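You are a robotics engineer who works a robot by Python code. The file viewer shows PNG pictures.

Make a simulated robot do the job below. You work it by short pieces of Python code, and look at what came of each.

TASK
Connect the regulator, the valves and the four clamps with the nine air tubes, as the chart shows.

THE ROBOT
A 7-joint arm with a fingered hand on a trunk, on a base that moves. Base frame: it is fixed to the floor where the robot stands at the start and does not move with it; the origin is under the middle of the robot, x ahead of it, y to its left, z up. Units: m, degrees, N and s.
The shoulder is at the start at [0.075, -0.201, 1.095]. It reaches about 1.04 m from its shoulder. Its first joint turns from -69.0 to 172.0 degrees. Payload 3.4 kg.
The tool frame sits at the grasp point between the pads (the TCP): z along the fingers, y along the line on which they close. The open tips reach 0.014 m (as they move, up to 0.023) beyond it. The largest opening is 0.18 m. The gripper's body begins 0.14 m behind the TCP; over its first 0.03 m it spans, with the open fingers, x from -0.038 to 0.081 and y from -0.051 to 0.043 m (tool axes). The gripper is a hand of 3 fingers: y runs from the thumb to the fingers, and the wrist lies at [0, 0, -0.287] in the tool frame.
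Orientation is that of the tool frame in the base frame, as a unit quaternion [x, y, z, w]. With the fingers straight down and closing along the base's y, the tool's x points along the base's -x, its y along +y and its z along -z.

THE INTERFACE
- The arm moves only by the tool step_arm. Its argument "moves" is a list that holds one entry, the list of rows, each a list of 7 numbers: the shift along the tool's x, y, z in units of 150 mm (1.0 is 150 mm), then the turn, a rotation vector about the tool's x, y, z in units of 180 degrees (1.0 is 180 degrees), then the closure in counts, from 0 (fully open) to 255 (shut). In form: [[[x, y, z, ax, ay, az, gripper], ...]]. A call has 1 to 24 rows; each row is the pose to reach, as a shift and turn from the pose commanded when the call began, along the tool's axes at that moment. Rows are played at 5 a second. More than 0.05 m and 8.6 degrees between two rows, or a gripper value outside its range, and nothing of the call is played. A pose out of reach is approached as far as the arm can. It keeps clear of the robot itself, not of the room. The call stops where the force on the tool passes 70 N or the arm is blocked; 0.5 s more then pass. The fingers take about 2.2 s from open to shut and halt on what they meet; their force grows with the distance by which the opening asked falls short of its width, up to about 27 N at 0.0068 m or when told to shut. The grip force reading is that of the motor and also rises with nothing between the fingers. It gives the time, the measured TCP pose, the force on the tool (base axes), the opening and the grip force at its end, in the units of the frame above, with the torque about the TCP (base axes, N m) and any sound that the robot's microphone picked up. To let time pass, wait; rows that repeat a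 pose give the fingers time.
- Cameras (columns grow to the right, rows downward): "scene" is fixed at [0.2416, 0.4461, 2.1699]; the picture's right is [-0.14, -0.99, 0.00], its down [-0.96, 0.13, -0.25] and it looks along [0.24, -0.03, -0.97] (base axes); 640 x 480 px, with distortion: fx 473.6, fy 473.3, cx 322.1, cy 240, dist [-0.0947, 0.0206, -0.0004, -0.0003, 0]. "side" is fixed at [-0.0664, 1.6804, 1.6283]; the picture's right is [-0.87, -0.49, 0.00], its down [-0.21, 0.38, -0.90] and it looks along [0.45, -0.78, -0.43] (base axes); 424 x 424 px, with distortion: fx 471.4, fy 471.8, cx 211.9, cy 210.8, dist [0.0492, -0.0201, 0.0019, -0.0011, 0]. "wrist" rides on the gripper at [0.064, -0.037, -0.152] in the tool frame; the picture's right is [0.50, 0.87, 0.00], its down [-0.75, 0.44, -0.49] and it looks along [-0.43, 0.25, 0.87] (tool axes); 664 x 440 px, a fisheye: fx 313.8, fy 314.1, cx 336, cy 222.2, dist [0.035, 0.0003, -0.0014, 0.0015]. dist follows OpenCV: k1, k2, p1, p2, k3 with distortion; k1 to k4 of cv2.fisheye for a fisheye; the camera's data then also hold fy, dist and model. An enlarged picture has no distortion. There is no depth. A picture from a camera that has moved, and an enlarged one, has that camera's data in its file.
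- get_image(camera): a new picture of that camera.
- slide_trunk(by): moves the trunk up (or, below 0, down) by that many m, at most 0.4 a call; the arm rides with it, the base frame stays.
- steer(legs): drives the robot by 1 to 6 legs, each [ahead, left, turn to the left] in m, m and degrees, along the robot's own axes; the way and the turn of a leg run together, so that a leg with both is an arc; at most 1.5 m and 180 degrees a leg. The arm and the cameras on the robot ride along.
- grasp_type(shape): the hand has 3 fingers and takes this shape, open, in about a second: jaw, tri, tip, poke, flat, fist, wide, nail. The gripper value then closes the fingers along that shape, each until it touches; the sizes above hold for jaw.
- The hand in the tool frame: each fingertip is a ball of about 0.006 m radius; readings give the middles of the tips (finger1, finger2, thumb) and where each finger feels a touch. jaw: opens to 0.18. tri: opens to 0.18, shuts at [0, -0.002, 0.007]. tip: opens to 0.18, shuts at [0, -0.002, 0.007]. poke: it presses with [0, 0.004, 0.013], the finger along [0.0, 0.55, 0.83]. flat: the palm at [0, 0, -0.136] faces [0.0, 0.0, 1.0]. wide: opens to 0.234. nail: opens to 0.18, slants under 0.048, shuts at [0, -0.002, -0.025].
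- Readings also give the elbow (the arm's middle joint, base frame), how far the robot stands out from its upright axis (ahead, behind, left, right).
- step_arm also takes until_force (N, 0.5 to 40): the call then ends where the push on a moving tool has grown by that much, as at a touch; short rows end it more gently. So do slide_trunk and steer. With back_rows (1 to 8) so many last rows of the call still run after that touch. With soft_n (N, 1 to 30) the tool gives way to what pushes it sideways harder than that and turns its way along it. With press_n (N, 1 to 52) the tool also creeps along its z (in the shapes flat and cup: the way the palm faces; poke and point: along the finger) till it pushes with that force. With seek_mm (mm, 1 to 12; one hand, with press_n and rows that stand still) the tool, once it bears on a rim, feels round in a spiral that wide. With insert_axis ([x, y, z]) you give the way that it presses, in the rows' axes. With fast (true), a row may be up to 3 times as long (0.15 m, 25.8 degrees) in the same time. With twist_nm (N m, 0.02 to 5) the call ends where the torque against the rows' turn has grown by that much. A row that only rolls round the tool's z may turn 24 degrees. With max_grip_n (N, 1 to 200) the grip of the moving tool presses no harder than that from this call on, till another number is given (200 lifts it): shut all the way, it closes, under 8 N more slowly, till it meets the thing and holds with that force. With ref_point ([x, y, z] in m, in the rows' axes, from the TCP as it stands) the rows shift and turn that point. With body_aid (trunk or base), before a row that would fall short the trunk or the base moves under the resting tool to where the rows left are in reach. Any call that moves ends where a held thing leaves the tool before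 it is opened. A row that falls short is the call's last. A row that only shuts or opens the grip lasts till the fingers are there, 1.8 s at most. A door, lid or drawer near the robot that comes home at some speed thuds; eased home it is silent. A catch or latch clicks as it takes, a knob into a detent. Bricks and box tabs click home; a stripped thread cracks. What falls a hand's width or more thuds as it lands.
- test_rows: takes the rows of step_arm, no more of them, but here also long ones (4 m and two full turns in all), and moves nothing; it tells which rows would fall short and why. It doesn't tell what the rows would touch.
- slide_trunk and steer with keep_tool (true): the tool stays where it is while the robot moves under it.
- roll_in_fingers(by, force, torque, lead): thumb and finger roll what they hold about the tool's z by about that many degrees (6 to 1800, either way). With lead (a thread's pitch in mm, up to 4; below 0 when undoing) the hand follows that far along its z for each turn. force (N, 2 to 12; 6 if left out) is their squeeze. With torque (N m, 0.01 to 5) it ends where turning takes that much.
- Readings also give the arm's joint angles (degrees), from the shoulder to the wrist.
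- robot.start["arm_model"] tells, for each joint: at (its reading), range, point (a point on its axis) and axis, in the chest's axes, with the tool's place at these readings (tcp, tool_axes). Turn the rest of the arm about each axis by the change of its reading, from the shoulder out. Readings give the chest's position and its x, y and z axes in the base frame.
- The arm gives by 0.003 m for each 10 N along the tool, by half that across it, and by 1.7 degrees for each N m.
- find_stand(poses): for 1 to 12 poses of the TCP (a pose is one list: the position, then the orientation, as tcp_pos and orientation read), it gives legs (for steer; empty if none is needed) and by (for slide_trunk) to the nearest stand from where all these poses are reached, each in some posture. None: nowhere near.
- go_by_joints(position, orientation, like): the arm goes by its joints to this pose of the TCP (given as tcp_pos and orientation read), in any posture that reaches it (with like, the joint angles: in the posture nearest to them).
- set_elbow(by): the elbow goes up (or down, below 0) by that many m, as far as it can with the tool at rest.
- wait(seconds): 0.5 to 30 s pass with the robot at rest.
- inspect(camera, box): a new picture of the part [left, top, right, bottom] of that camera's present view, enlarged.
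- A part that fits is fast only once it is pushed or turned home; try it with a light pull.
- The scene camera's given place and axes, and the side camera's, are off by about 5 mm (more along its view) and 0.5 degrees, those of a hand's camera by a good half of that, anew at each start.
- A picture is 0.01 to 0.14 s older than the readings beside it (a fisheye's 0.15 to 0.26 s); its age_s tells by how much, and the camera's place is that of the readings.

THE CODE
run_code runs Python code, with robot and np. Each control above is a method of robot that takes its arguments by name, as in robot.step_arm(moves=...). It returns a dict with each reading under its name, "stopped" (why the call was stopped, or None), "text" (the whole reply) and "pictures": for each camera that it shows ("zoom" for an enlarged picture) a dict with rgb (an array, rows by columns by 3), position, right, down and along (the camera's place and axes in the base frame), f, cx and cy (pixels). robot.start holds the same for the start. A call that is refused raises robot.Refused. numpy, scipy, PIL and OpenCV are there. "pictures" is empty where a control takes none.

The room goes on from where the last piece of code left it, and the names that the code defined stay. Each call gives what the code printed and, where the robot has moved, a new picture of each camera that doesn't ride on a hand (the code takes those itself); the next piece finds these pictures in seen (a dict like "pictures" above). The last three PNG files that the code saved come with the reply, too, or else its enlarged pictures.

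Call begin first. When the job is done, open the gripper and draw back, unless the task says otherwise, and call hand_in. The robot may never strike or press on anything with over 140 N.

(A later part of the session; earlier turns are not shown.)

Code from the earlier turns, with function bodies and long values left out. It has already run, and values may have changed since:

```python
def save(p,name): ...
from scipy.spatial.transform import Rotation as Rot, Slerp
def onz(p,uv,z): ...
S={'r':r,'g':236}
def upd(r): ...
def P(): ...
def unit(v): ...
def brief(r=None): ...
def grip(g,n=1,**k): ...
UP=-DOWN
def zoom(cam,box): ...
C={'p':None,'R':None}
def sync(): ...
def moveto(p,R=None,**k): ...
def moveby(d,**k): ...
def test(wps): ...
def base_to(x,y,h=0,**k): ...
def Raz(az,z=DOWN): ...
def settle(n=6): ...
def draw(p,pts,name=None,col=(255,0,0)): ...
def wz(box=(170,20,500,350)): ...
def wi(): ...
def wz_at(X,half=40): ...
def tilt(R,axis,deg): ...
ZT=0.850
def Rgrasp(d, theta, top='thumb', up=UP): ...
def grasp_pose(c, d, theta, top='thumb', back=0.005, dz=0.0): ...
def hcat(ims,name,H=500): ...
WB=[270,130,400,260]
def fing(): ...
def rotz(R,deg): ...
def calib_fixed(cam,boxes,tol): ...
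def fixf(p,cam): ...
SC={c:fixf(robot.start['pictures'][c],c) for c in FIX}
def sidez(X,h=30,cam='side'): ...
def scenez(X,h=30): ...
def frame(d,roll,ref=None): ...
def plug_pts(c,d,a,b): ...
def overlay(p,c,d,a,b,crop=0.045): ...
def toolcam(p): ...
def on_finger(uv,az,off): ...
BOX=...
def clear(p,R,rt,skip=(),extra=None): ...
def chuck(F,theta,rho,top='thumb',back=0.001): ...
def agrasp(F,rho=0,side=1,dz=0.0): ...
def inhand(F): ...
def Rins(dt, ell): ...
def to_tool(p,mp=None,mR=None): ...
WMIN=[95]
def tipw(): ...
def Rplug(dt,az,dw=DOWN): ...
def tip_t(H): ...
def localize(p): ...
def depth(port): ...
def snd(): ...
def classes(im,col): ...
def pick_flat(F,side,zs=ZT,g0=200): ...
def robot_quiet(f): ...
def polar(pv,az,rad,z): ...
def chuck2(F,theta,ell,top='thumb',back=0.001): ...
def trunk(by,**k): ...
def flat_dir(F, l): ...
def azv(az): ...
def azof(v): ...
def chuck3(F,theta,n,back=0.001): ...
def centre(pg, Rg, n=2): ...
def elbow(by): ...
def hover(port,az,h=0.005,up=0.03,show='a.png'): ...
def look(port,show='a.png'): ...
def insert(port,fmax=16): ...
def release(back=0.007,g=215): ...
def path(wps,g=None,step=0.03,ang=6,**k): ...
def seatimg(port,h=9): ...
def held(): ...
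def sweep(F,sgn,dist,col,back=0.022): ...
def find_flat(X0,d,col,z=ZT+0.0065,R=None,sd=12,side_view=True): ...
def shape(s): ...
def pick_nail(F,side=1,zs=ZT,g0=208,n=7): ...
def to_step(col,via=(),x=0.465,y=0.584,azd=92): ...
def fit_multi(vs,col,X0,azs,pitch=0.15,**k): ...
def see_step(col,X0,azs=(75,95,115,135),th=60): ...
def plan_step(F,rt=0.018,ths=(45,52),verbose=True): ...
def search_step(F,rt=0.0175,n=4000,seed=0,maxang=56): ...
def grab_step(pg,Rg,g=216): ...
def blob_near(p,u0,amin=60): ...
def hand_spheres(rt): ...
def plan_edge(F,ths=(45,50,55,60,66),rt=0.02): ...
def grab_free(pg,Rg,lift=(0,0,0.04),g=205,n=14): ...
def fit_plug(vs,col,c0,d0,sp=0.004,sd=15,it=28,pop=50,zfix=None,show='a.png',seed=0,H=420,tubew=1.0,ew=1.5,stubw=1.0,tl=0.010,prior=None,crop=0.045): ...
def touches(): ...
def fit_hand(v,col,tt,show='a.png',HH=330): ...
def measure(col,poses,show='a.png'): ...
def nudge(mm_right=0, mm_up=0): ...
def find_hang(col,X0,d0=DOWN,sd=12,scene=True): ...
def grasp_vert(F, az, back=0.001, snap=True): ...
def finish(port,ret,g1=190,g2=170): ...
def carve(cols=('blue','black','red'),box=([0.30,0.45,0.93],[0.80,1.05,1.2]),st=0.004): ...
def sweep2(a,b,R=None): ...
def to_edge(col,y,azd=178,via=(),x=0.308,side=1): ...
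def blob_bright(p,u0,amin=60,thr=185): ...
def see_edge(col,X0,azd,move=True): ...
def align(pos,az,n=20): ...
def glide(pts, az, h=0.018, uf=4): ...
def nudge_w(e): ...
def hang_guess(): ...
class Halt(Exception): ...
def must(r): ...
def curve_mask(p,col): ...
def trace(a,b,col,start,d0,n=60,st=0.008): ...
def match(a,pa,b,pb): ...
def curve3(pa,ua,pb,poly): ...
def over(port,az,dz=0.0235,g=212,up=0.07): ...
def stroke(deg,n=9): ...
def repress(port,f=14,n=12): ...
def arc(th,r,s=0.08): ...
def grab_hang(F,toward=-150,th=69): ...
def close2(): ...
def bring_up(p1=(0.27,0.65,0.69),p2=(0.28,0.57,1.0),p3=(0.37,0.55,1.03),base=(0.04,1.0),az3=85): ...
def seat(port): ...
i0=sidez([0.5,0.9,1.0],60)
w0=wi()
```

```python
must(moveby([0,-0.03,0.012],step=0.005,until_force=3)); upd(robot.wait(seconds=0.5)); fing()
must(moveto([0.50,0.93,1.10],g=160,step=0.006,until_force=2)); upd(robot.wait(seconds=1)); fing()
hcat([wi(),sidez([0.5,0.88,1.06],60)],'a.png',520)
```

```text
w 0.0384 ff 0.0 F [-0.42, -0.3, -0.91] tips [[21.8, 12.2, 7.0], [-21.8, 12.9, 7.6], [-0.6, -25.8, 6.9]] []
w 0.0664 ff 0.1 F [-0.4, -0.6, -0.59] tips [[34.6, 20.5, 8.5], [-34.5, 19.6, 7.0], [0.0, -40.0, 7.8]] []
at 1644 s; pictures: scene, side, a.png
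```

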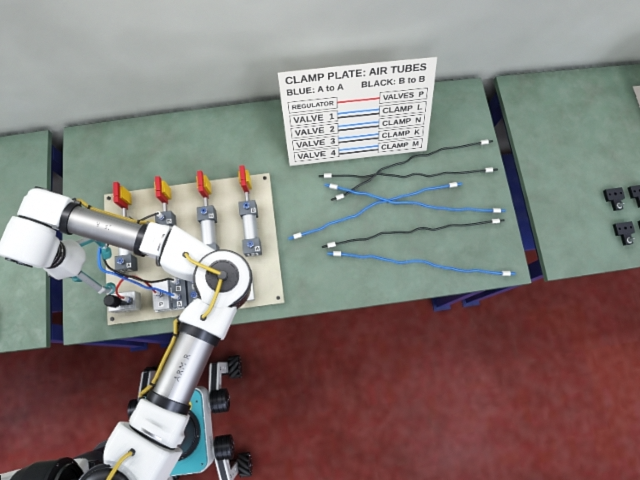

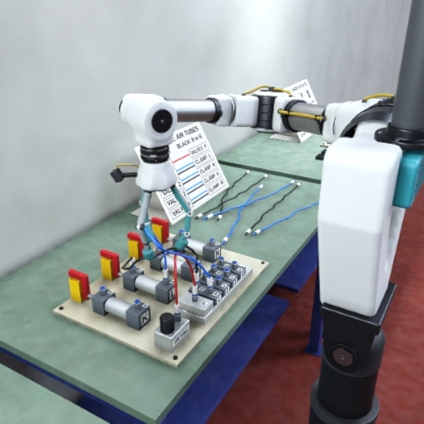

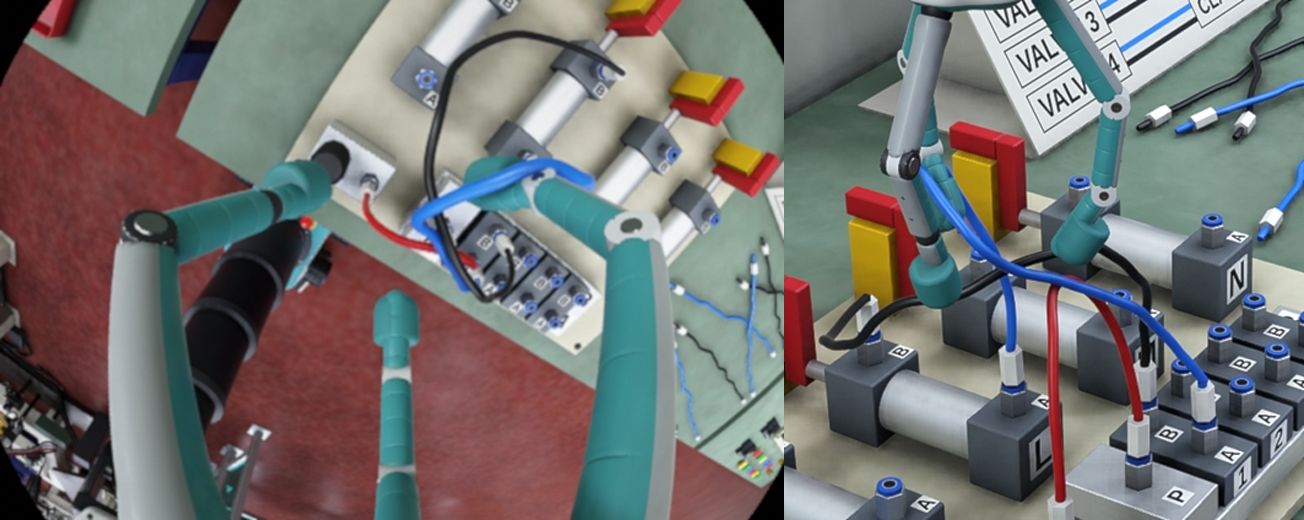

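```python
must(moveto([0.475,0.915,1.12],g=110,step=0.005,until_force=2)); fing()
must(moveto([0.46,0.90,1.15],g=60,step=0.005,until_force=2)); upd(robot.wait(seconds=1)); fing()
hcat([wi(),sidez([0.5,0.85,1.08],65)],'a.png',520)
```

```text
w 0.1019 ff 0.1 F [0.5, 0.2, -0.5] tips [[49.7, 28.5, 6.6], [-49.4, 28.0, 7.7], [0.1, -57.4, 6.1]] []
w 0.138 ff 0.0 F [-0.18, -0.19, -0.03] tips [[64.9, 38.1, 7.6], [-65.6, 36.5, 7.0], [0.3, -75.7, 6.9]] []
at 1650 s; pictures: scene, side, a.png
```

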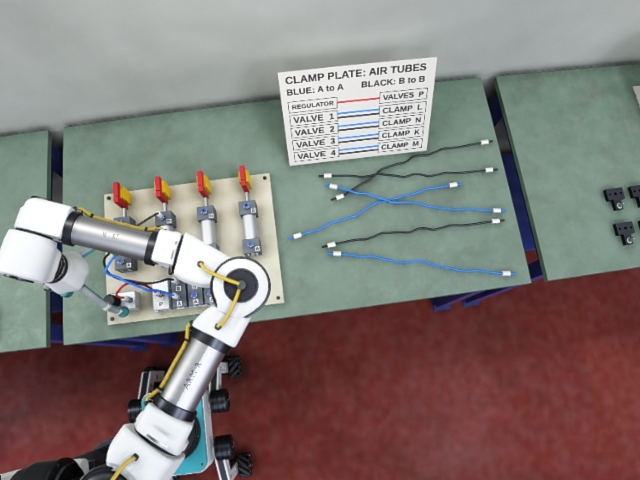

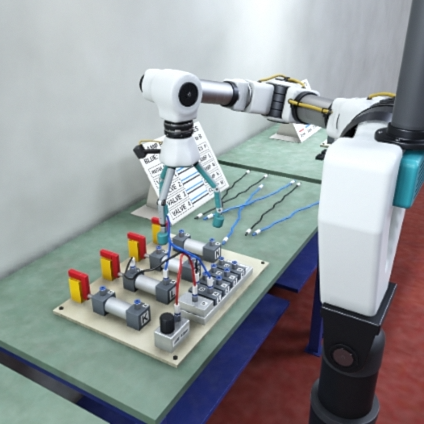

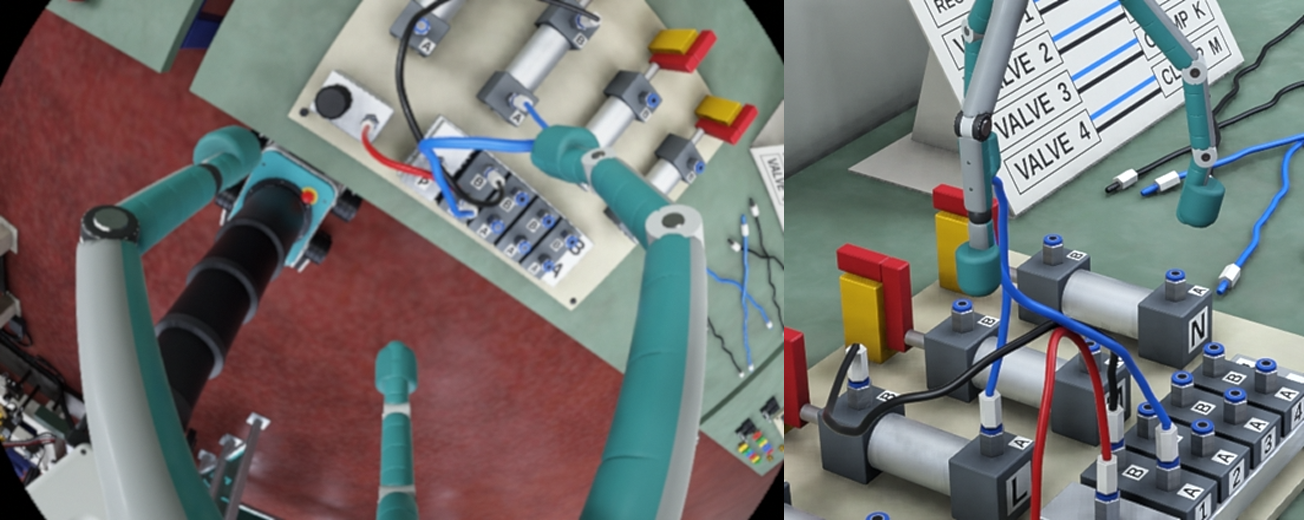

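```python
must(moveby([0,0,0.07],step=0.008,until_force=2)); upd(robot.wait(seconds=3)); i0=sidez([0.5,0.82,1.04],65)
must(moveto([0.46,0.55,1.24],Raz(200),g=150,step=0.025,ang=7)); upd(robot.wait(seconds=2))
hcat([i0,sidez([0.5,0.82,1.04],65),scenez([0.52,0.84,1.0],65)],'a.png',480)
```

```text
at 1662 s; pictures: scene, side, a.png
```

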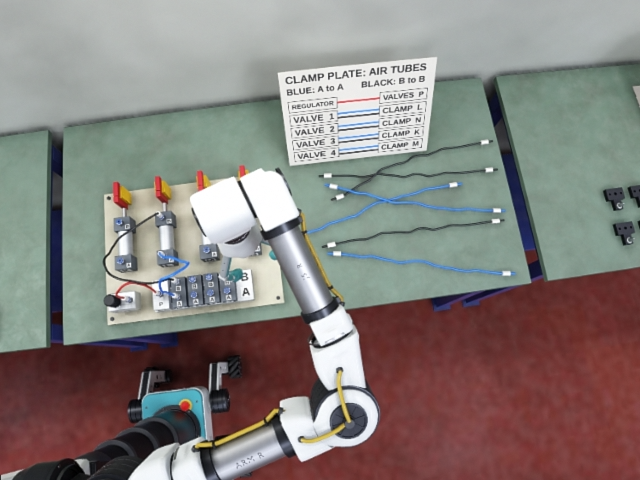

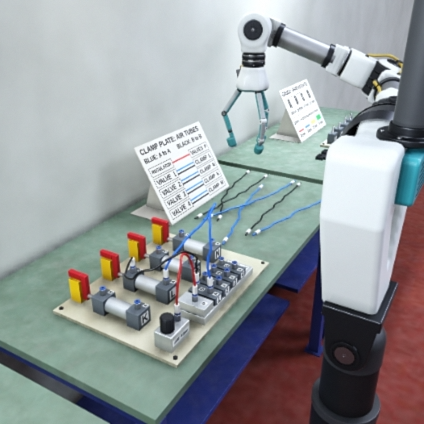

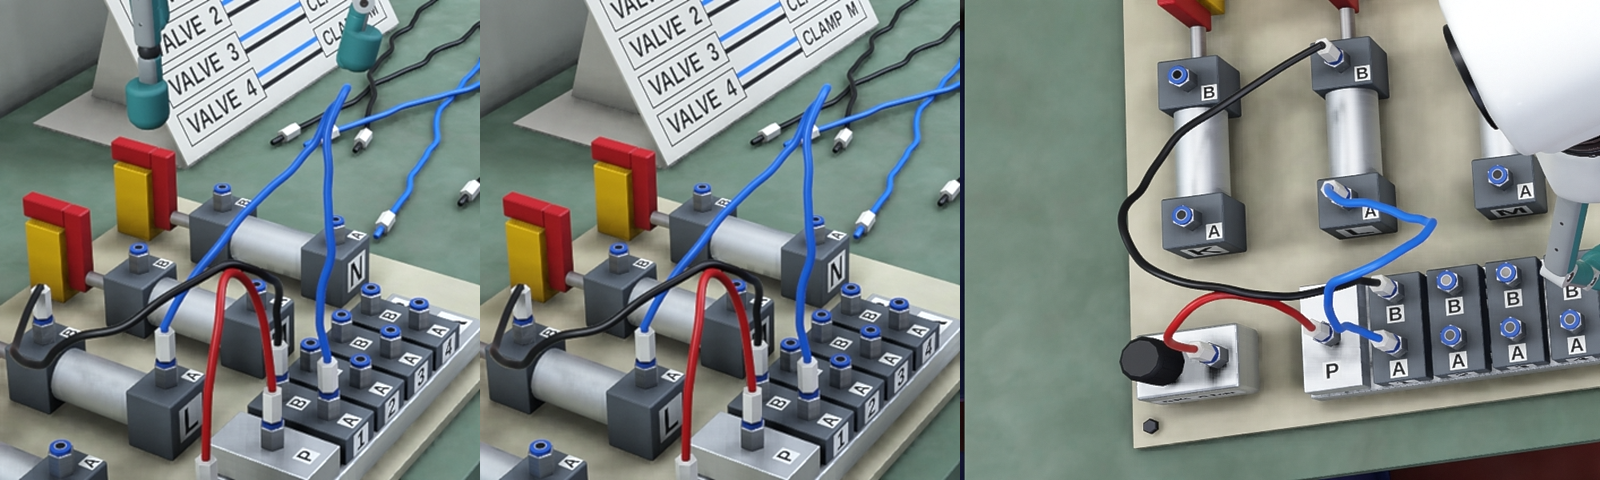

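```python
sync(); brief(); print(S['r']['robot x, y, heading'], S['r']['chest position'], S['r']['shape'])
must(moveto([0.30,0.50,1.22],Raz(200),step=0.025,ang=7)); settle()
k=fixf(zoom('scene',[275,125,525,312]),'scene'); save(k,'a.png')
hcat([seatimg(p) for p in ('1A','1B','LA','LB')],'b.png',380)
```

```text
t 1661.8 pos [0.4618, 0.5495, 1.2409] q [0.82, -0.572, 0.003, 0.001] F [-0.2, -0.1, 0.0] [-0.04, -0.03, 0.07] w 0.0738 ff 0.0 J [97.5, 79.6, -76.5, 97.9, -86.4, 110.4, -1.9] stop None
[0.0409, 0.9958, -0.5] [0.0443, 0.989, 1.3875] tri
at 1665 s; pictures: scene, side, a.png, b.png
```

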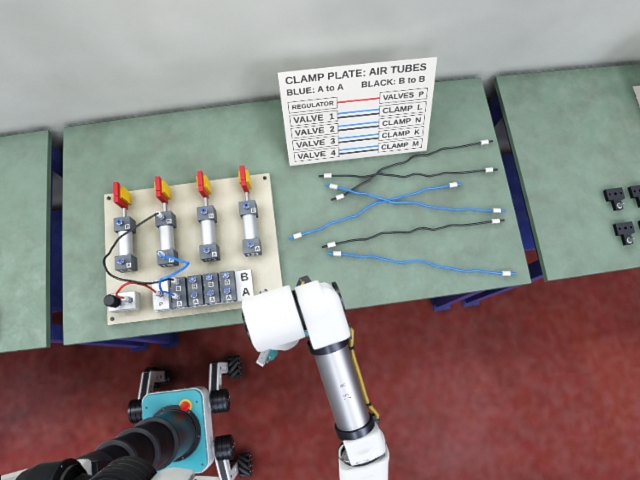

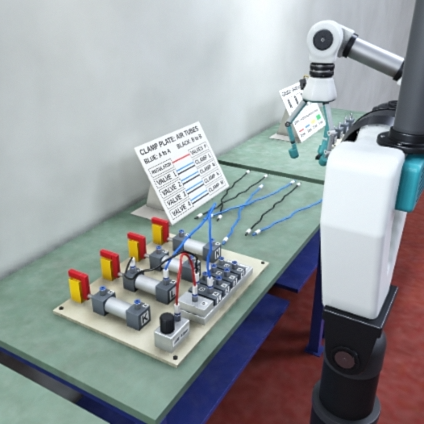

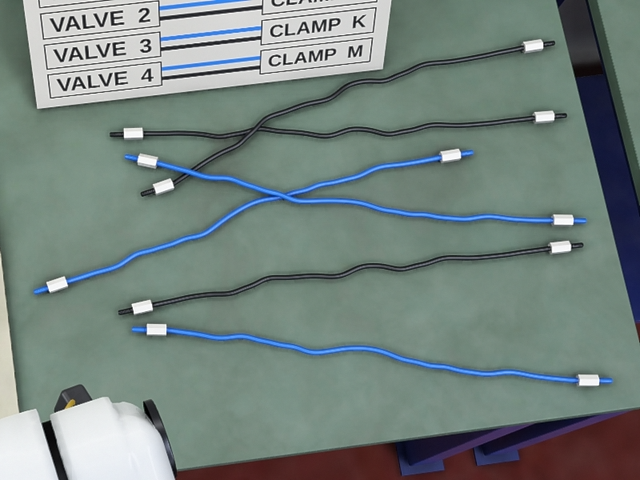

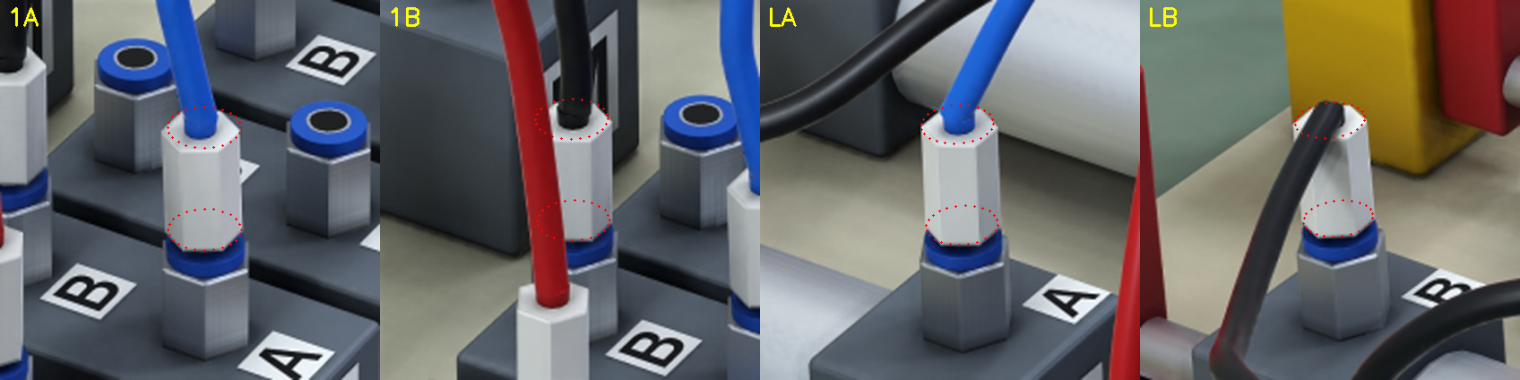

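```python
zf=ZT+0.0062
Xb=onz(k,(156,330),zf); db=unit(onz(k,(132,329),zf)-Xb); Xk=onz(k,(141,307),zf); print(Xb,azof(db),Xk,np.linalg.norm(Xb-Xk))
base_to(0.04,0.88); settle(10); sync()
shape('jaw')
F=find_flat(Xb,db,'blue',z=zf,side_view=False); brief()
```

```text
[0.5166 0.3491 0.8562] 79.4 [0.5458 0.362  0.8562] 0.03187723611515132
{'c': array([0.5161, 0.3497, 0.8562]), 'd': array([0.1749, 0.9846, 0.    ]), 'a': array([-0.4008,  0.0712,  0.9134]), 'b': array([ 0.8993, -0.1597,  0.4071]), 's': 401}
t 1677.7 pos [0.5286, 0.3267, 0.9617] q [-0.641, 0.767, -0.003, -0.001] F [0.3, -0.3, 0.4] [-0.11, 0.2, 0.02] w 0.1095 ff 0.0 J [74.4, 74.8, -89.5, 73.4, -90.5, 74.6, 8.4] stop None
at 1678 s; pictures: scene, side, a.png
```

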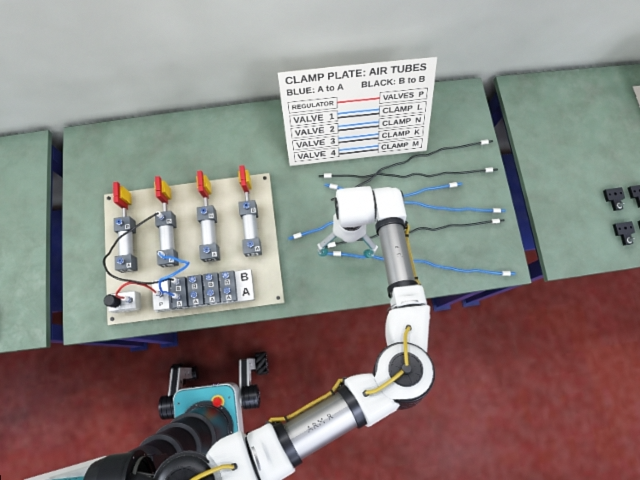

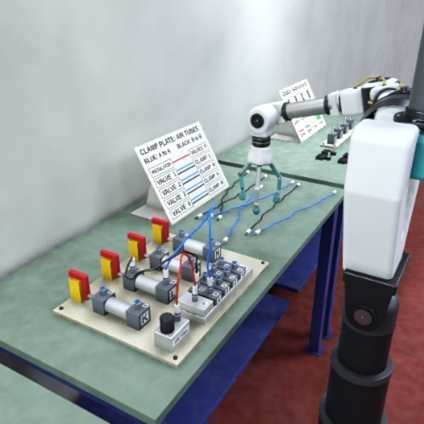

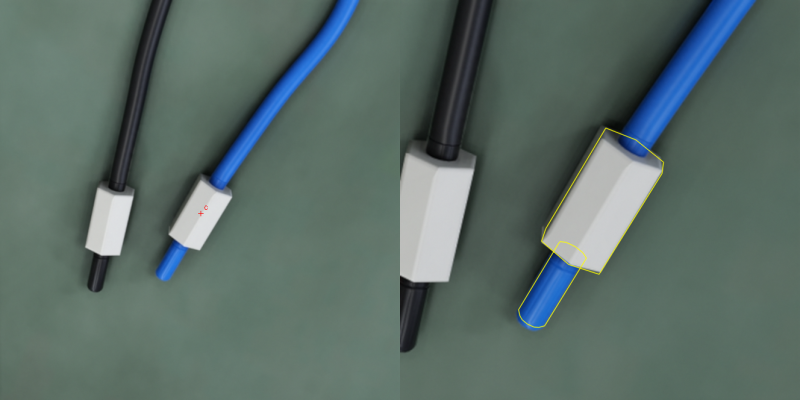

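```python
sweep2((0.529,0.290),(0.488,0.298))
moveby([0,0,0.07],step=0.02)
moveto([0.40,0.45,1.05],step=0.03); settle()
k=scenez([0.5,0.33,0.86],40); WMIN[0]=70; save(k,'b.png')
```

```text
SHORT [0.0019 0.0104 0.0067] 0.4719058154689429
t 1680.8 pos [0.5309, 0.3004, 0.8922] q [-0.641, 0.768, -0.002, -0.002] F [-0.4, -0.5, -0.1]  w 0.0074 ff 0.0 J [67.0, 71.1, -90.1, 63.7, -87.5, 66.7, 2.0] stop None
STOP stopped in row 6: the force on the tool changed by as much as was asked; the commanded pos [0.5258 0.2834 0.8641] [-1.0, -0.4, 1.0]
at 1693 s; pictures: scene, side, b.png
```

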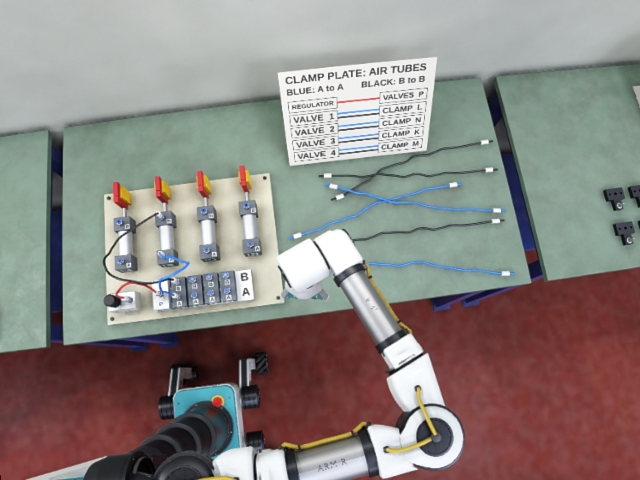

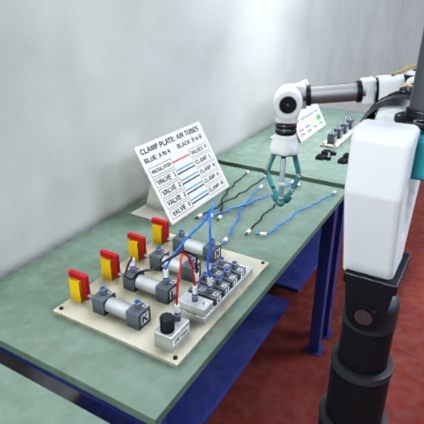

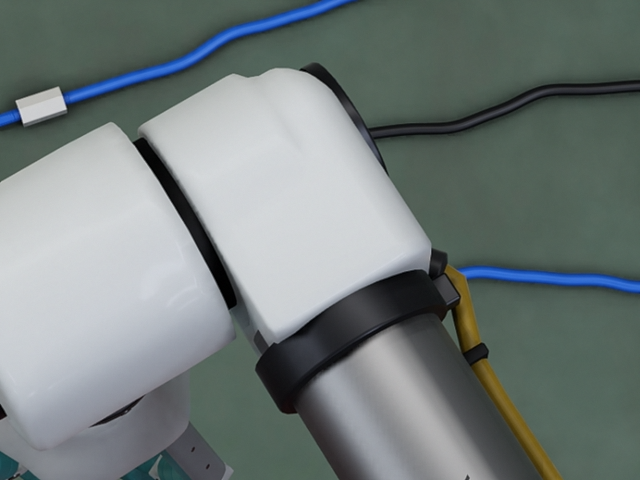

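```python
Xb=onz(SC['side'],(261,235),zf); print(Xb)
F=find_flat(Xb,azv(90),'blue',z=zf,side_view=False,sd=20)
```

```text
[0.497  0.3619 0.8562]
{'c': array([0.4944, 0.3521, 0.8562]), 'd': array([0.8797, 0.4755, 0.    ]), 'a': array([-0.3426,  0.6339,  0.6934]), 'b': array([ 0.3297, -0.61  ,  0.7206]), 's': 445}
at 1697 s; pictures: scene, side, a.png
```

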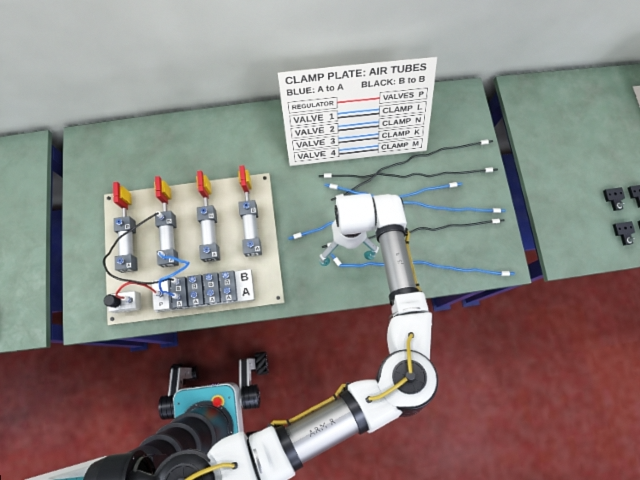

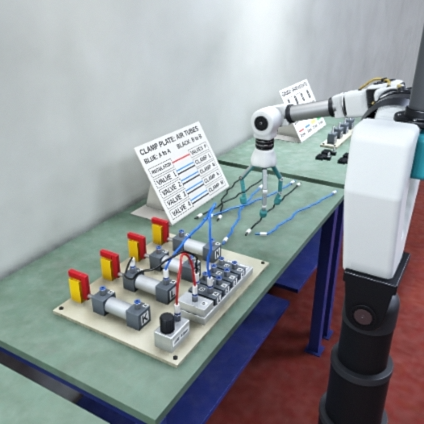

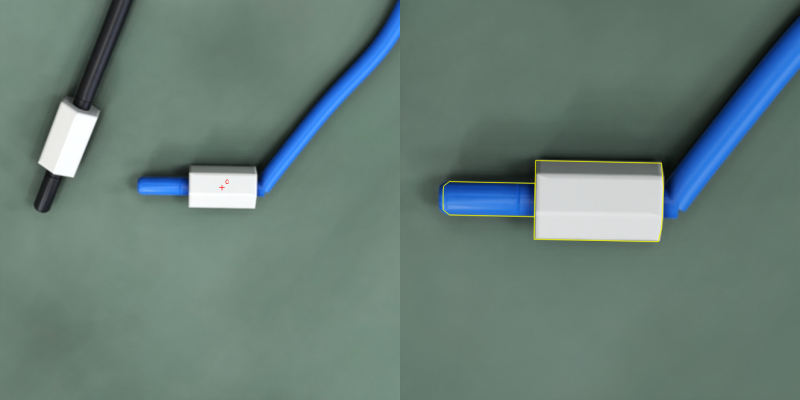

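```python
r=pick_nail(F); print(held()); brief()
```

```text
touch z 0.8324
w 0.0328 ff 0.0 F [-0.3, 1.1, 1.7] tips [[19.4, 10.7, -24.7], [-19.6, 10.7, -24.9], [0.4, -23.3, -24.9]] ['touch: [-, -, [0.0014, -0.0221, -0.0183]]']
w 0.0174 ff 5.1 F [-0.87, 0.35, 3.12] tips [[12.1, 7.7, -26.1], [-10.6, 6.9, -27.3], [0.1, -14.6, -26.4]] ['touch: [[0.0087, 0.0048, -0.0247], [-0.0089, 0.0017, -0.0237], [0.0002, -0.0115, -0.0238]]']
w 0.0149 ff 4.9 F [0.0, 0.01, 0.04] tips [[11.2, 6.8, -26.0], [-8.7, 7.3, -26.2], [0.3, -13.2, -25.5]] ['touch: [[0.0075, 0.0039, -0.0249], [-0.0082, 0.001, -0.0215], [-0.0006, -0.0096, -0.0234]]']
True
t 1714.7 pos [0.4934, 0.354, 0.8561] q [-0.245, 0.97, 0.002, 0.004] F [0.2, -0.8, -0.4] [0.0, 0.01, 0.04] w 0.0149 ff 4.9 J [61.5, 73.5, -89.6, 75.4, -91.3, 61.4, 63.3] stop None
    ['touch: [[0.0075, 0.0039, -0.0249], [-0.0082, 0.001, -0.0215], [-0.0006, -0.0096, -0.0234]]']
at 1715 s; pictures: scene, side, b.png
```

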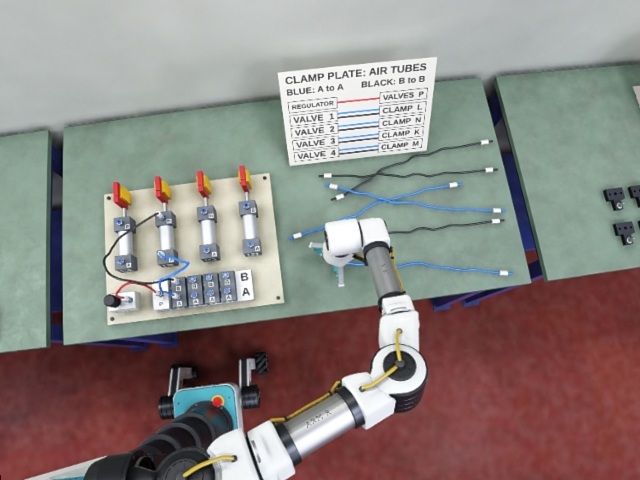

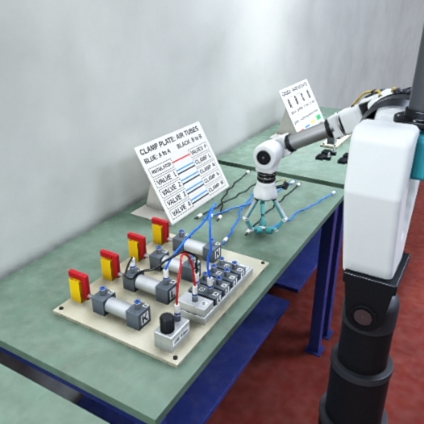

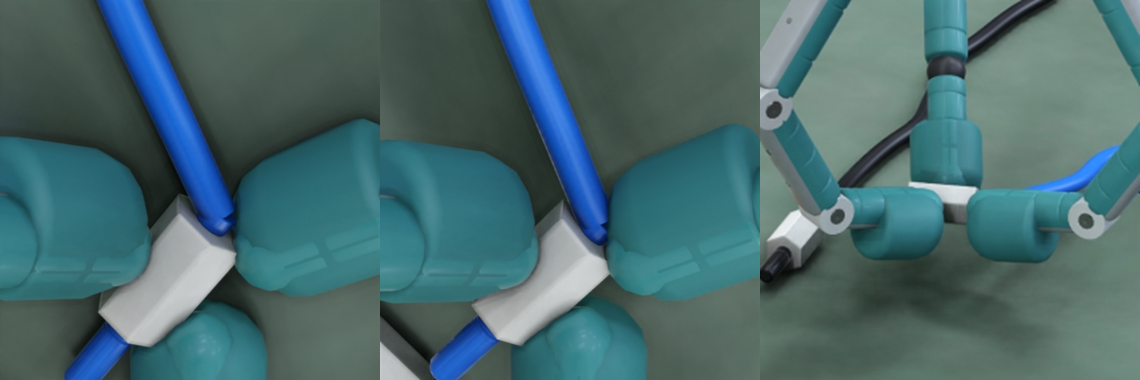

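```python
o=np.array([0,0,-0.027])
must(path([(np.array([0.46,0.36,0.875])+o,Raz(175)),(np.array([0.38,0.335,0.875])+o,Raz(215)),(np.array([0.295,0.285,0.868])+o,Raz(235))],step=0.012,ang=5)); settle(); fing()
hcat([wi(),sidez([0.36,0.22,0.86],45)],'a.png',480)
```

```text
w 0.0148 ff 5.1 F [-0.41, -0.18, -0.32] tips [[9.3, 6.7, -25.8], [-9.2, 5.4, -26.1], [0.3, -13.2, -25.5]] ['touch: [[0.0074, 0.0039, -0.0246], [-0.0079, 0.0004, -0.0215], [-0.0011, -0.0089, -0.0238]]']
at 1722 s; pictures: scene, side, a.png
```

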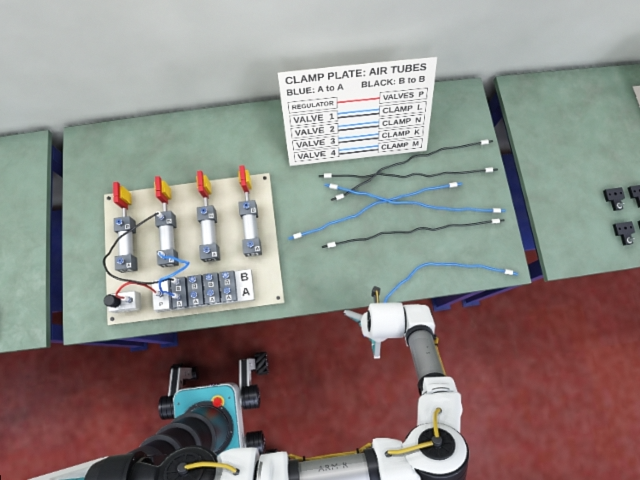

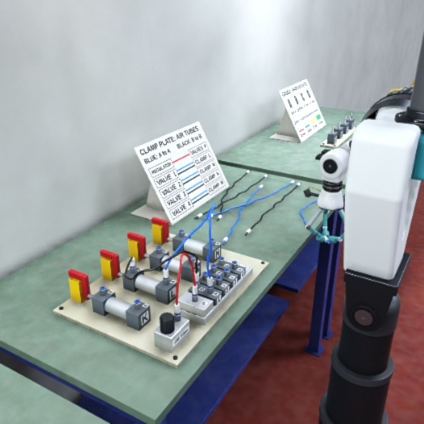

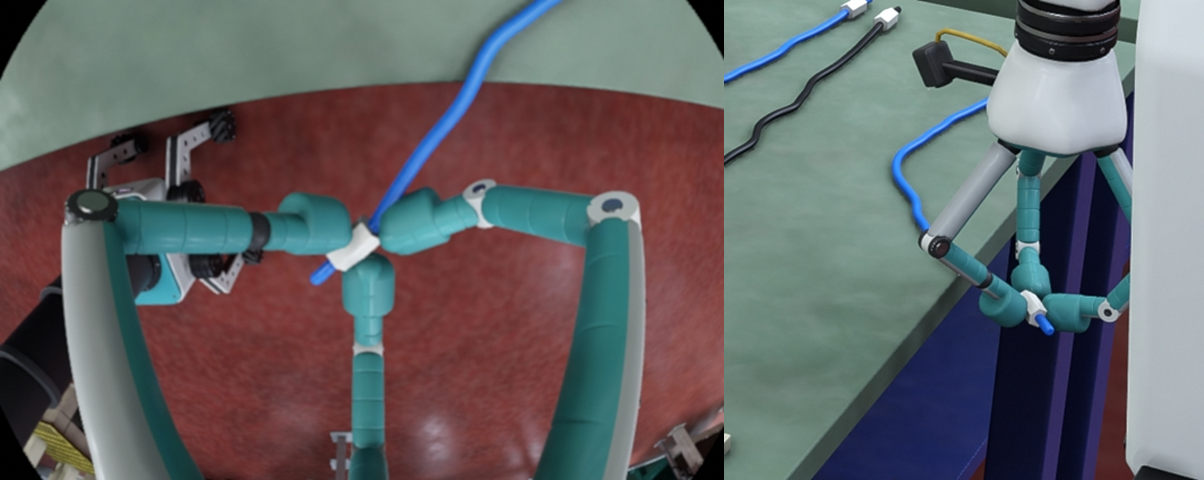

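```python
moveby([0.003,0,-0.008],step=0.003,until_force=2)
grip(200,2); upd(robot.wait(seconds=1)); i0=wi()
must(moveby([0,0,0.07],step=0.008,until_force=2.5)); moveto([0.30,0.30,0.97],step=0.02); shape('tri'); grip(120,2); settle()
hcat([i0,wi(),sidez([0.32,0.28,0.85],30)],'a.png',400)
```

```text
at 1734 s; pictures: scene, side, a.png
```

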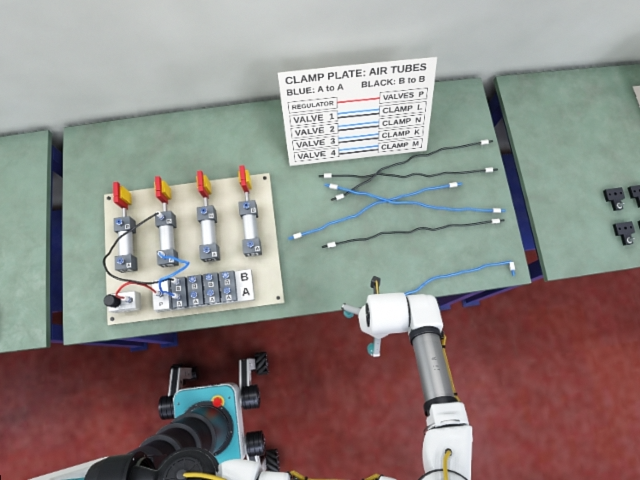

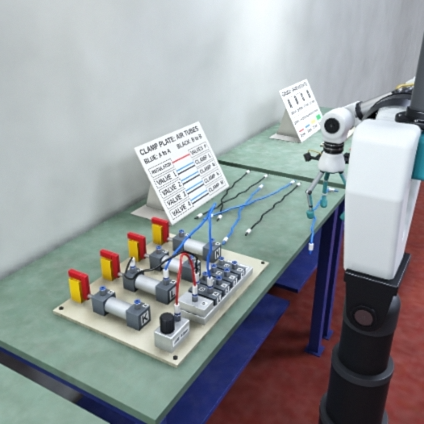

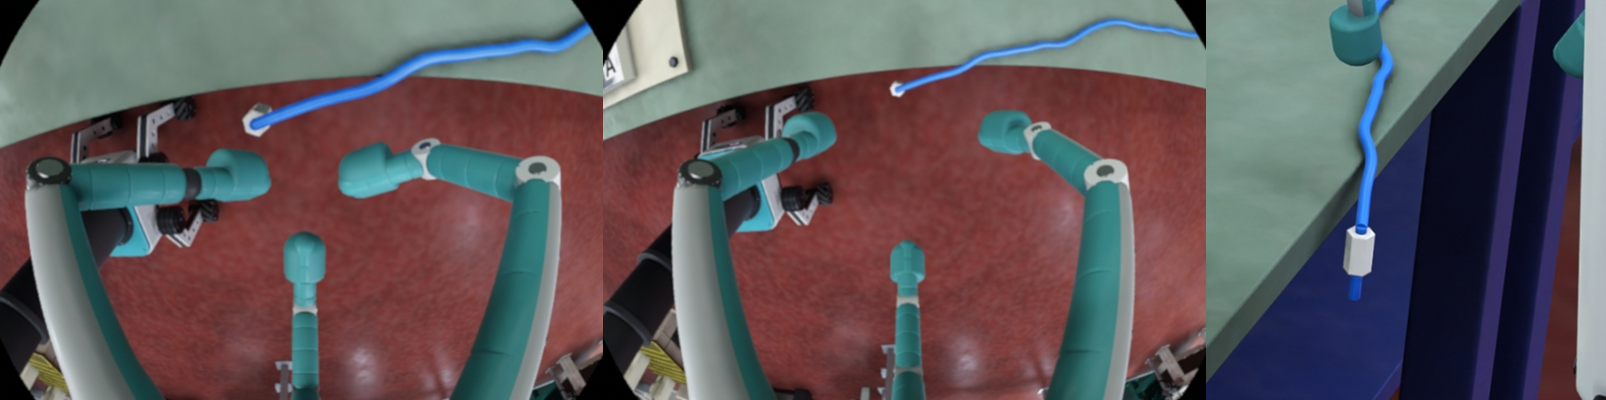

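```python
hcat([scenez([0.40,-0.08,0.856],14),scenez([0.40,0.1,0.856],70)],'b.png',440)
F=find_hang('blue',np.array([0.33,0.305,0.82]),scene=False)
```

```text
[0.3351 0.3068 0.829 ] [0.0004239472797741245, 0.00042394727977403693]
{'c': array([0.337 , 0.305 , 0.8284]), 'd': array([ 0.004 ,  0.0323, -0.9995]), 'a': array([ 0.9371, -0.349 , -0.0075]), 'b': array([-0.3491, -0.9366, -0.0317]), 's': 586}
at 1734 s; pictures: b.png, a.png
```

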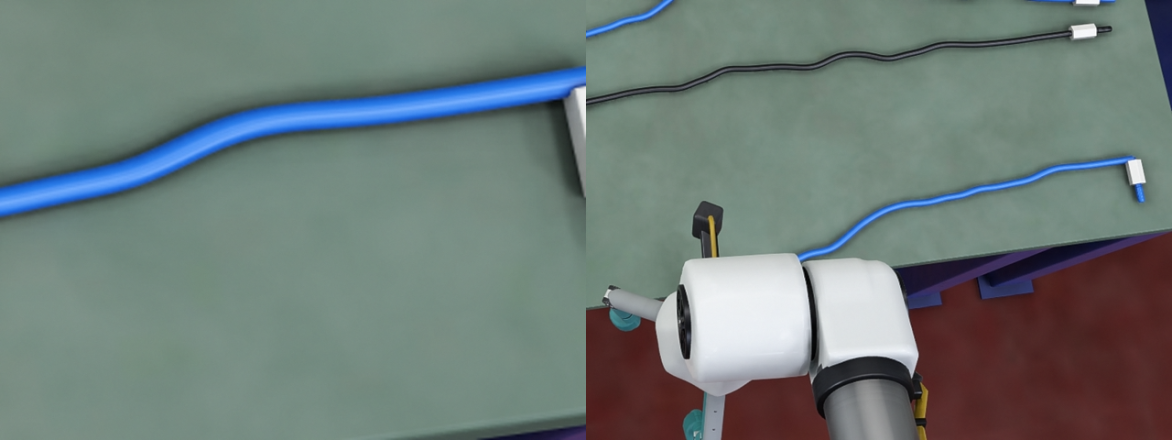

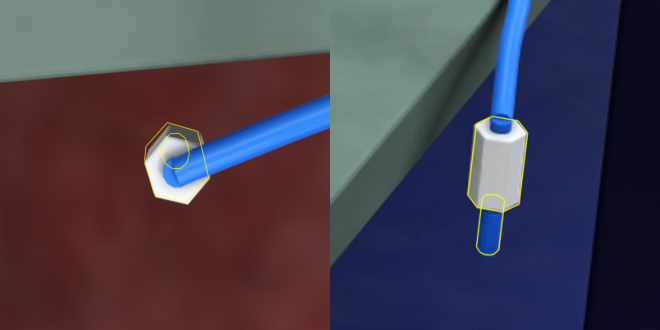

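```python
print([b for b in BOX if b[0].startswith('t')])
w=wi(); s=sidez([0.34,0.27,0.85],25)
hinge=F['c']-0.014*F['d']
Xe=onz(w,(1,1),0.853)
hcat([draw(w,{'h':hinge,'a':[0.357,0.25,0.853],'b':[0.38,0.2,0.853]}),draw(s,{'h':hinge,'a':[0.357,0.25,0.853],'b':[0.38,0.2,0.853]})],'a.png',480)
def tube_clear(p,R,rt,pts):
    s_=hand_spheres(rt); Xs=p+s_[:,:3]@R.T
    return float((np.linalg.norm(Xs[:,None]-pts[None],axis=2)-s_[:,3:4]).min()-0.003)
tp_=np.linspace(hinge,[0.357,0.25,0.853],12)[1:]
res=[]
for naz in range(70,260,15):
    for th in (45,55,65,75,88):
        for top in ('thumb',):
            for roll in range(-60,60,15):
                R=Rgrasp(F['d'],th,top,azv(naz))@Rot.from_euler('z',roll,degrees=True).as_matrix(); p=F['c']-0.001*F['d']-0.007*R[:,2]
                c1=clear(p,R,0.016)[0]; c2=min(tube_clear(p,R,0.016,tp_),tube_clear(p,R,0.012,tp_)+0.002)
                res.append((min(c1,c2),naz,th,roll,c1,round(c2,4)))
res.sort(reverse=True)
for r_ in res[:12]: print(r_)
print('roll0'); 
for r_ in [x for x in res if x[3]==0][:10]: print(r_)
```

```text
[('table', [0.357, -0.2, 0.82], [1.15, 1.17, 0.85])]
(0.0047, 205, 45, 45, 0.0047, 0.0049)
(0.004392941387613866, 190, 45, 30, 0.0046, 0.0044)
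(0.003506988541637105, 220, 45, -60, 0.0042, 0.0035)
(0.003409508511018248, 220, 45, 45, 0.0045, 0.0034)
(0.0028, 190, 45, 45, 0.0028, 0.0038)
(0.0026, 205, 45, -60, 0.0026, 0.0026)
(0.002521132904672689, 175, 45, 15, 0.0039, 0.0025)
(0.0025, 190, 55, 30, 0.0025, 0.0029)
(0.0024, 175, 45, 30, 0.0024, 0.0052)
(0.0022, 205, 55, 45, 0.0022, 0.0053)
(0.0016895102239078289, 190, 45, -60, 0.0017, 0.0017)
(0.0016, 235, 45, -45, 0.0016, 0.0029)
roll0
(0.0010240655378168364, 160, 45, 0, 0.0028, 0.001)
(-0.0007, 160, 55, 0, -0.0007, -0.0004)
(-0.0028, 145, 45, 0, -0.0028, 0.0026)
(-0.0034275636529536475, 175, 45, 0, 0.006, -0.0034)
(-0.004186758359323685, 205, 55, 0, -0.0034, -0.0042)
(-0.0044, 160, 65, 0, -0.0044, -0.0019)
(-0.0049, 145, 55, 0, -0.0049, 0.0032)
(-0.0052, 130, 45, 0, -0.0052, 0.0045)
(-0.0053, 220, 45, 0, -0.0053, -0.0019)
(-0.005323719330209849, 175, 55, 0, 0.0051, -0.0053)
at 1734 s; pictures: a.png
```

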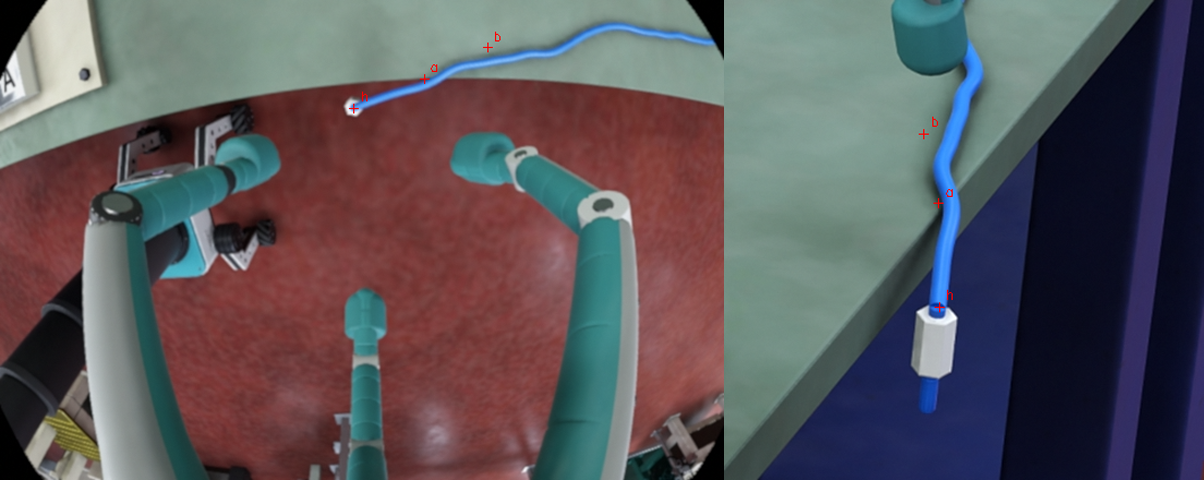

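```python
tp_=np.linspace(hinge,[0.353,0.25,0.853],12)[1:]
def Rlean(az,lean,laz): return tilt(Raz(az),np.cross(UP,azv(laz)),lean)
for az in (280,295,310):
  for lean in (20,28,35):
    for laz in (165,180,195):
        R=Rlean(az,lean,laz); p=F['c']-0.001*F['d']-0.007*R[:,2]
        print(az,lean,laz,[clear(p+[-sx,0,0],R,0.017)[0] for sx in (0,0.004,0.008)],round(tube_clear(p,R,0.017,tp_),4),round(tube_clear(p,R,0.012,tp_),4))
print(Rlean(295,30,180)[:,2])
```

```text
280 20 165 [-0.0071, -0.0031, -0.0005] 0.0056 0.0017
280 20 180 [-0.007, -0.003, -0.001] 0.0052 0.0012
280 20 195 [-0.0073, -0.0036, -0.0024] 0.005 0.0013
280 28 165 [-0.0046, -0.0006, 0.0034] 0.0038 0.0002
280 28 180 [-0.0045, -0.0005, 0.0035] 0.0033 -0.0007
280 28 195 [-0.0051, -0.0011, 0.0019] 0.0028 -0.0008
280 35 165 [-0.002, 0.0019, 0.0059] 0.0022 -0.0008
280 35 180 [-0.0021, 0.0019, 0.0059] 0.0018 -0.0022
280 35 195 [-0.0029, 0.0011, 0.0051] 0.0009 -0.0026
295 20 165 [-0.0085, -0.0045, -0.0014] 0.007 0.0042
295 20 180 [-0.0083, -0.0043, -0.0012] 0.0069 0.0038
295 20 195 [-0.0085, -0.0045, -0.0019] 0.0071 0.0037
295 28 165 [-0.006, -0.002, 0.002] 0.0054 0.0027
295 28 180 [-0.0058, -0.0018, 0.0022] 0.0051 0.0019
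295 28 195 [-0.0062, -0.0022, 0.0018] 0.0053 0.0018
295 35 165 [-0.0035, 0.0004, 0.0044] 0.0039 0.0016
295 35 180 [-0.0031, 0.0008, 0.0048] 0.0035 0.0005
295 35 195 [-0.0038, 0.0002, 0.0042] 0.0038 0.0002
310 20 165 [-0.0083, -0.0043, -0.0022] 0.0082 0.0053
310 20 180 [-0.008, -0.004, -0.0012] 0.0083 0.0055
310 20 195 [-0.0082, -0.0042, -0.0011] 0.0082 0.0052
310 28 165 [-0.006, -0.002, 0.002] 0.0073 0.0047
310 28 180 [-0.0055, -0.0015, 0.0025] 0.0067 0.0041
310 28 195 [-0.0057, -0.0017, 0.0023] 0.0064 0.0033
310 35 165 [-0.0037, 0.0003, 0.0043] 0.0062 0.0038
310 35 180 [-0.0029, 0.0011, 0.005] 0.0053 0.0029
310 35 195 [-0.0031, 0.0008, 0.0048] 0.0049 0.0018
[ 0.5   -0.    -0.866]
at 1734 s; pictures: none, as the robot has not moved
```

```python
Rg=Rlean(281,33,175); pg=F['c']-0.001*F['d']-0.007*Rg[:,2]+[-0.0045,0,0]
pl=np.array([F['c']+t*F['d'] for t in np.linspace(-0.012,0.02,8)])
for off in ([0.003,0,0.03],[0.003,0,0.018],[0.002,0,0.008],[0,0,0]):
    p=pg+off; print(off,clear(p,Rg,0.018)[0],round(tube_clear(p,Rg,0.018,tp_),4),round(tube_clear(p,Rg,0.018,pl)-0.003,4))
print(test([(pg+[0,0,0.08],Rg),(pg,Rg)]).split('\n')[0])
must(moveto(pg+[0,0,0.08],Rg,g=218,step=0.015,ang=5)); must(moveto(pg+[0.003,0,0.04],Rg,step=0.008,until_force=2.5)); print(centre(pg+[0.003,0,0.04],Rg)); brief()
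F2=fit_plug([wz_at(F['c'],30),sidez(F['c'],14)],'blue',F['c'],F['d'],sp=0.0015,sd=4,H=400,tl=0.004,ew=2.5); print(F2,azof(F2['a']))
```

```text
[0.003, 0, 0.03] 0.0131 0.0078 0.0081
[0.003, 0, 0.018] 0.0029 0.006 0.0043
[0.002, 0, 0.008] 0.0011 0.0002 0.0012
[0, 0, 0] 0.0009 -0.0008 -0.002
every row is in reach
[ 0.0005 -0.0026 -0.0007]
t 1741.2 pos [0.3322, 0.3027, 0.8746] q [0.956, 0.092, 0.275, 0.051] F [0.1, 0.2, 0.1]  w 0.0245 ff 0.0 J [43.8, 105.6, -97.2, 107.1, -135.8, 6.2, -58.6] stop None
{'c': array([0.3375, 0.3052, 0.8286]), 'd': array([-0.0416,  0.0985, -0.9943]), 'a': array([ 0.9368, -0.342 , -0.0731]), 'b': array([-0.3472, -0.9345, -0.078 ]), 's': 563} -20.1
at 1741 s; pictures: scene, side, a.png
```

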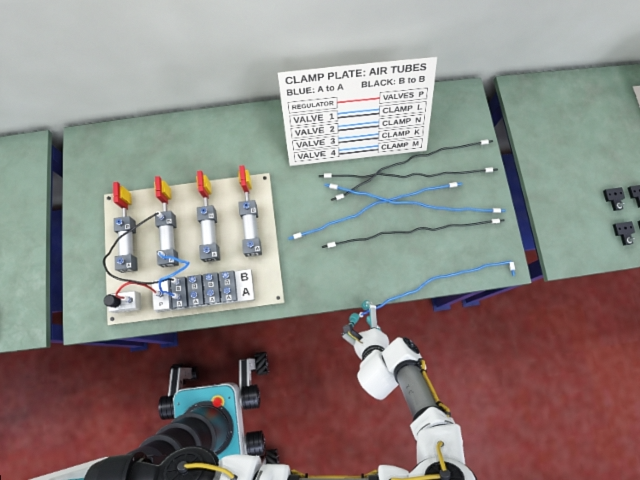

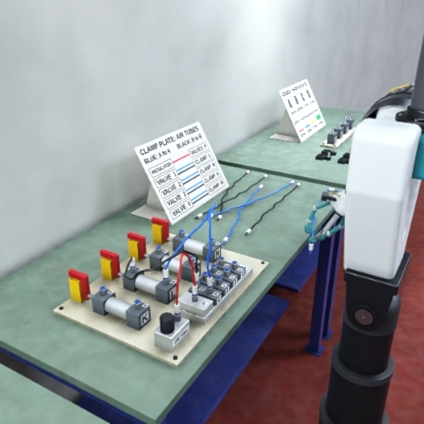

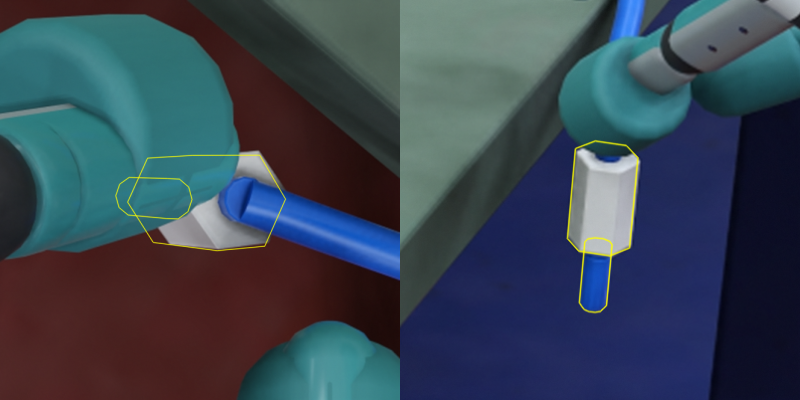

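```python
must(moveby([0,0,0.02],step=0.008)); elbow(-0.12); brief()
must(moveto(pg+[0.003,0,0.04],Rg,step=0.008,until_force=2.5)); print(centre(pg+[0.003,0,0.04],Rg,3))
must(moveto(pg+[0.003,0,0.018],Rg,step=0.004,until_force=2.5)); print(centre(pg+[0.003,0,0.018],Rg)); i0=wz(WB)
r=path([(pg+[0.001,0,0.008],Rg),(pg+[-0.001,0,0.001],Rg)],step=0.003,until_force=2.5); settle(); fing(); print((P()-pg)*1000)
hcat([i0,wz(WB),sidez(F['c'],16)],'a.png',440)
```

```text
t 1745.1 pos [0.3302, 0.3022, 0.8958] q [0.956, 0.093, 0.275, 0.051] F [-0.6, 1.0, -0.4]  w 0.0245 ff 0.1 J [85.7, 121.6, -121.0, 110.1, -95.9, 24.1, -114.5] stop None
[-0.0009  0.001   0.0003]
[-0.0003  0.     -0.0003]
w 0.0245 ff 0.1 F [-0.29, -0.29, 0.0] tips [[17.4, 9.5, 6.7], [-16.2, 10.0, 7.4], [-0.2, -18.7, 7.3]] []
[-1.4884 -1.2981  0.9824]
at 1757 s; pictures: scene, side, a.png
```

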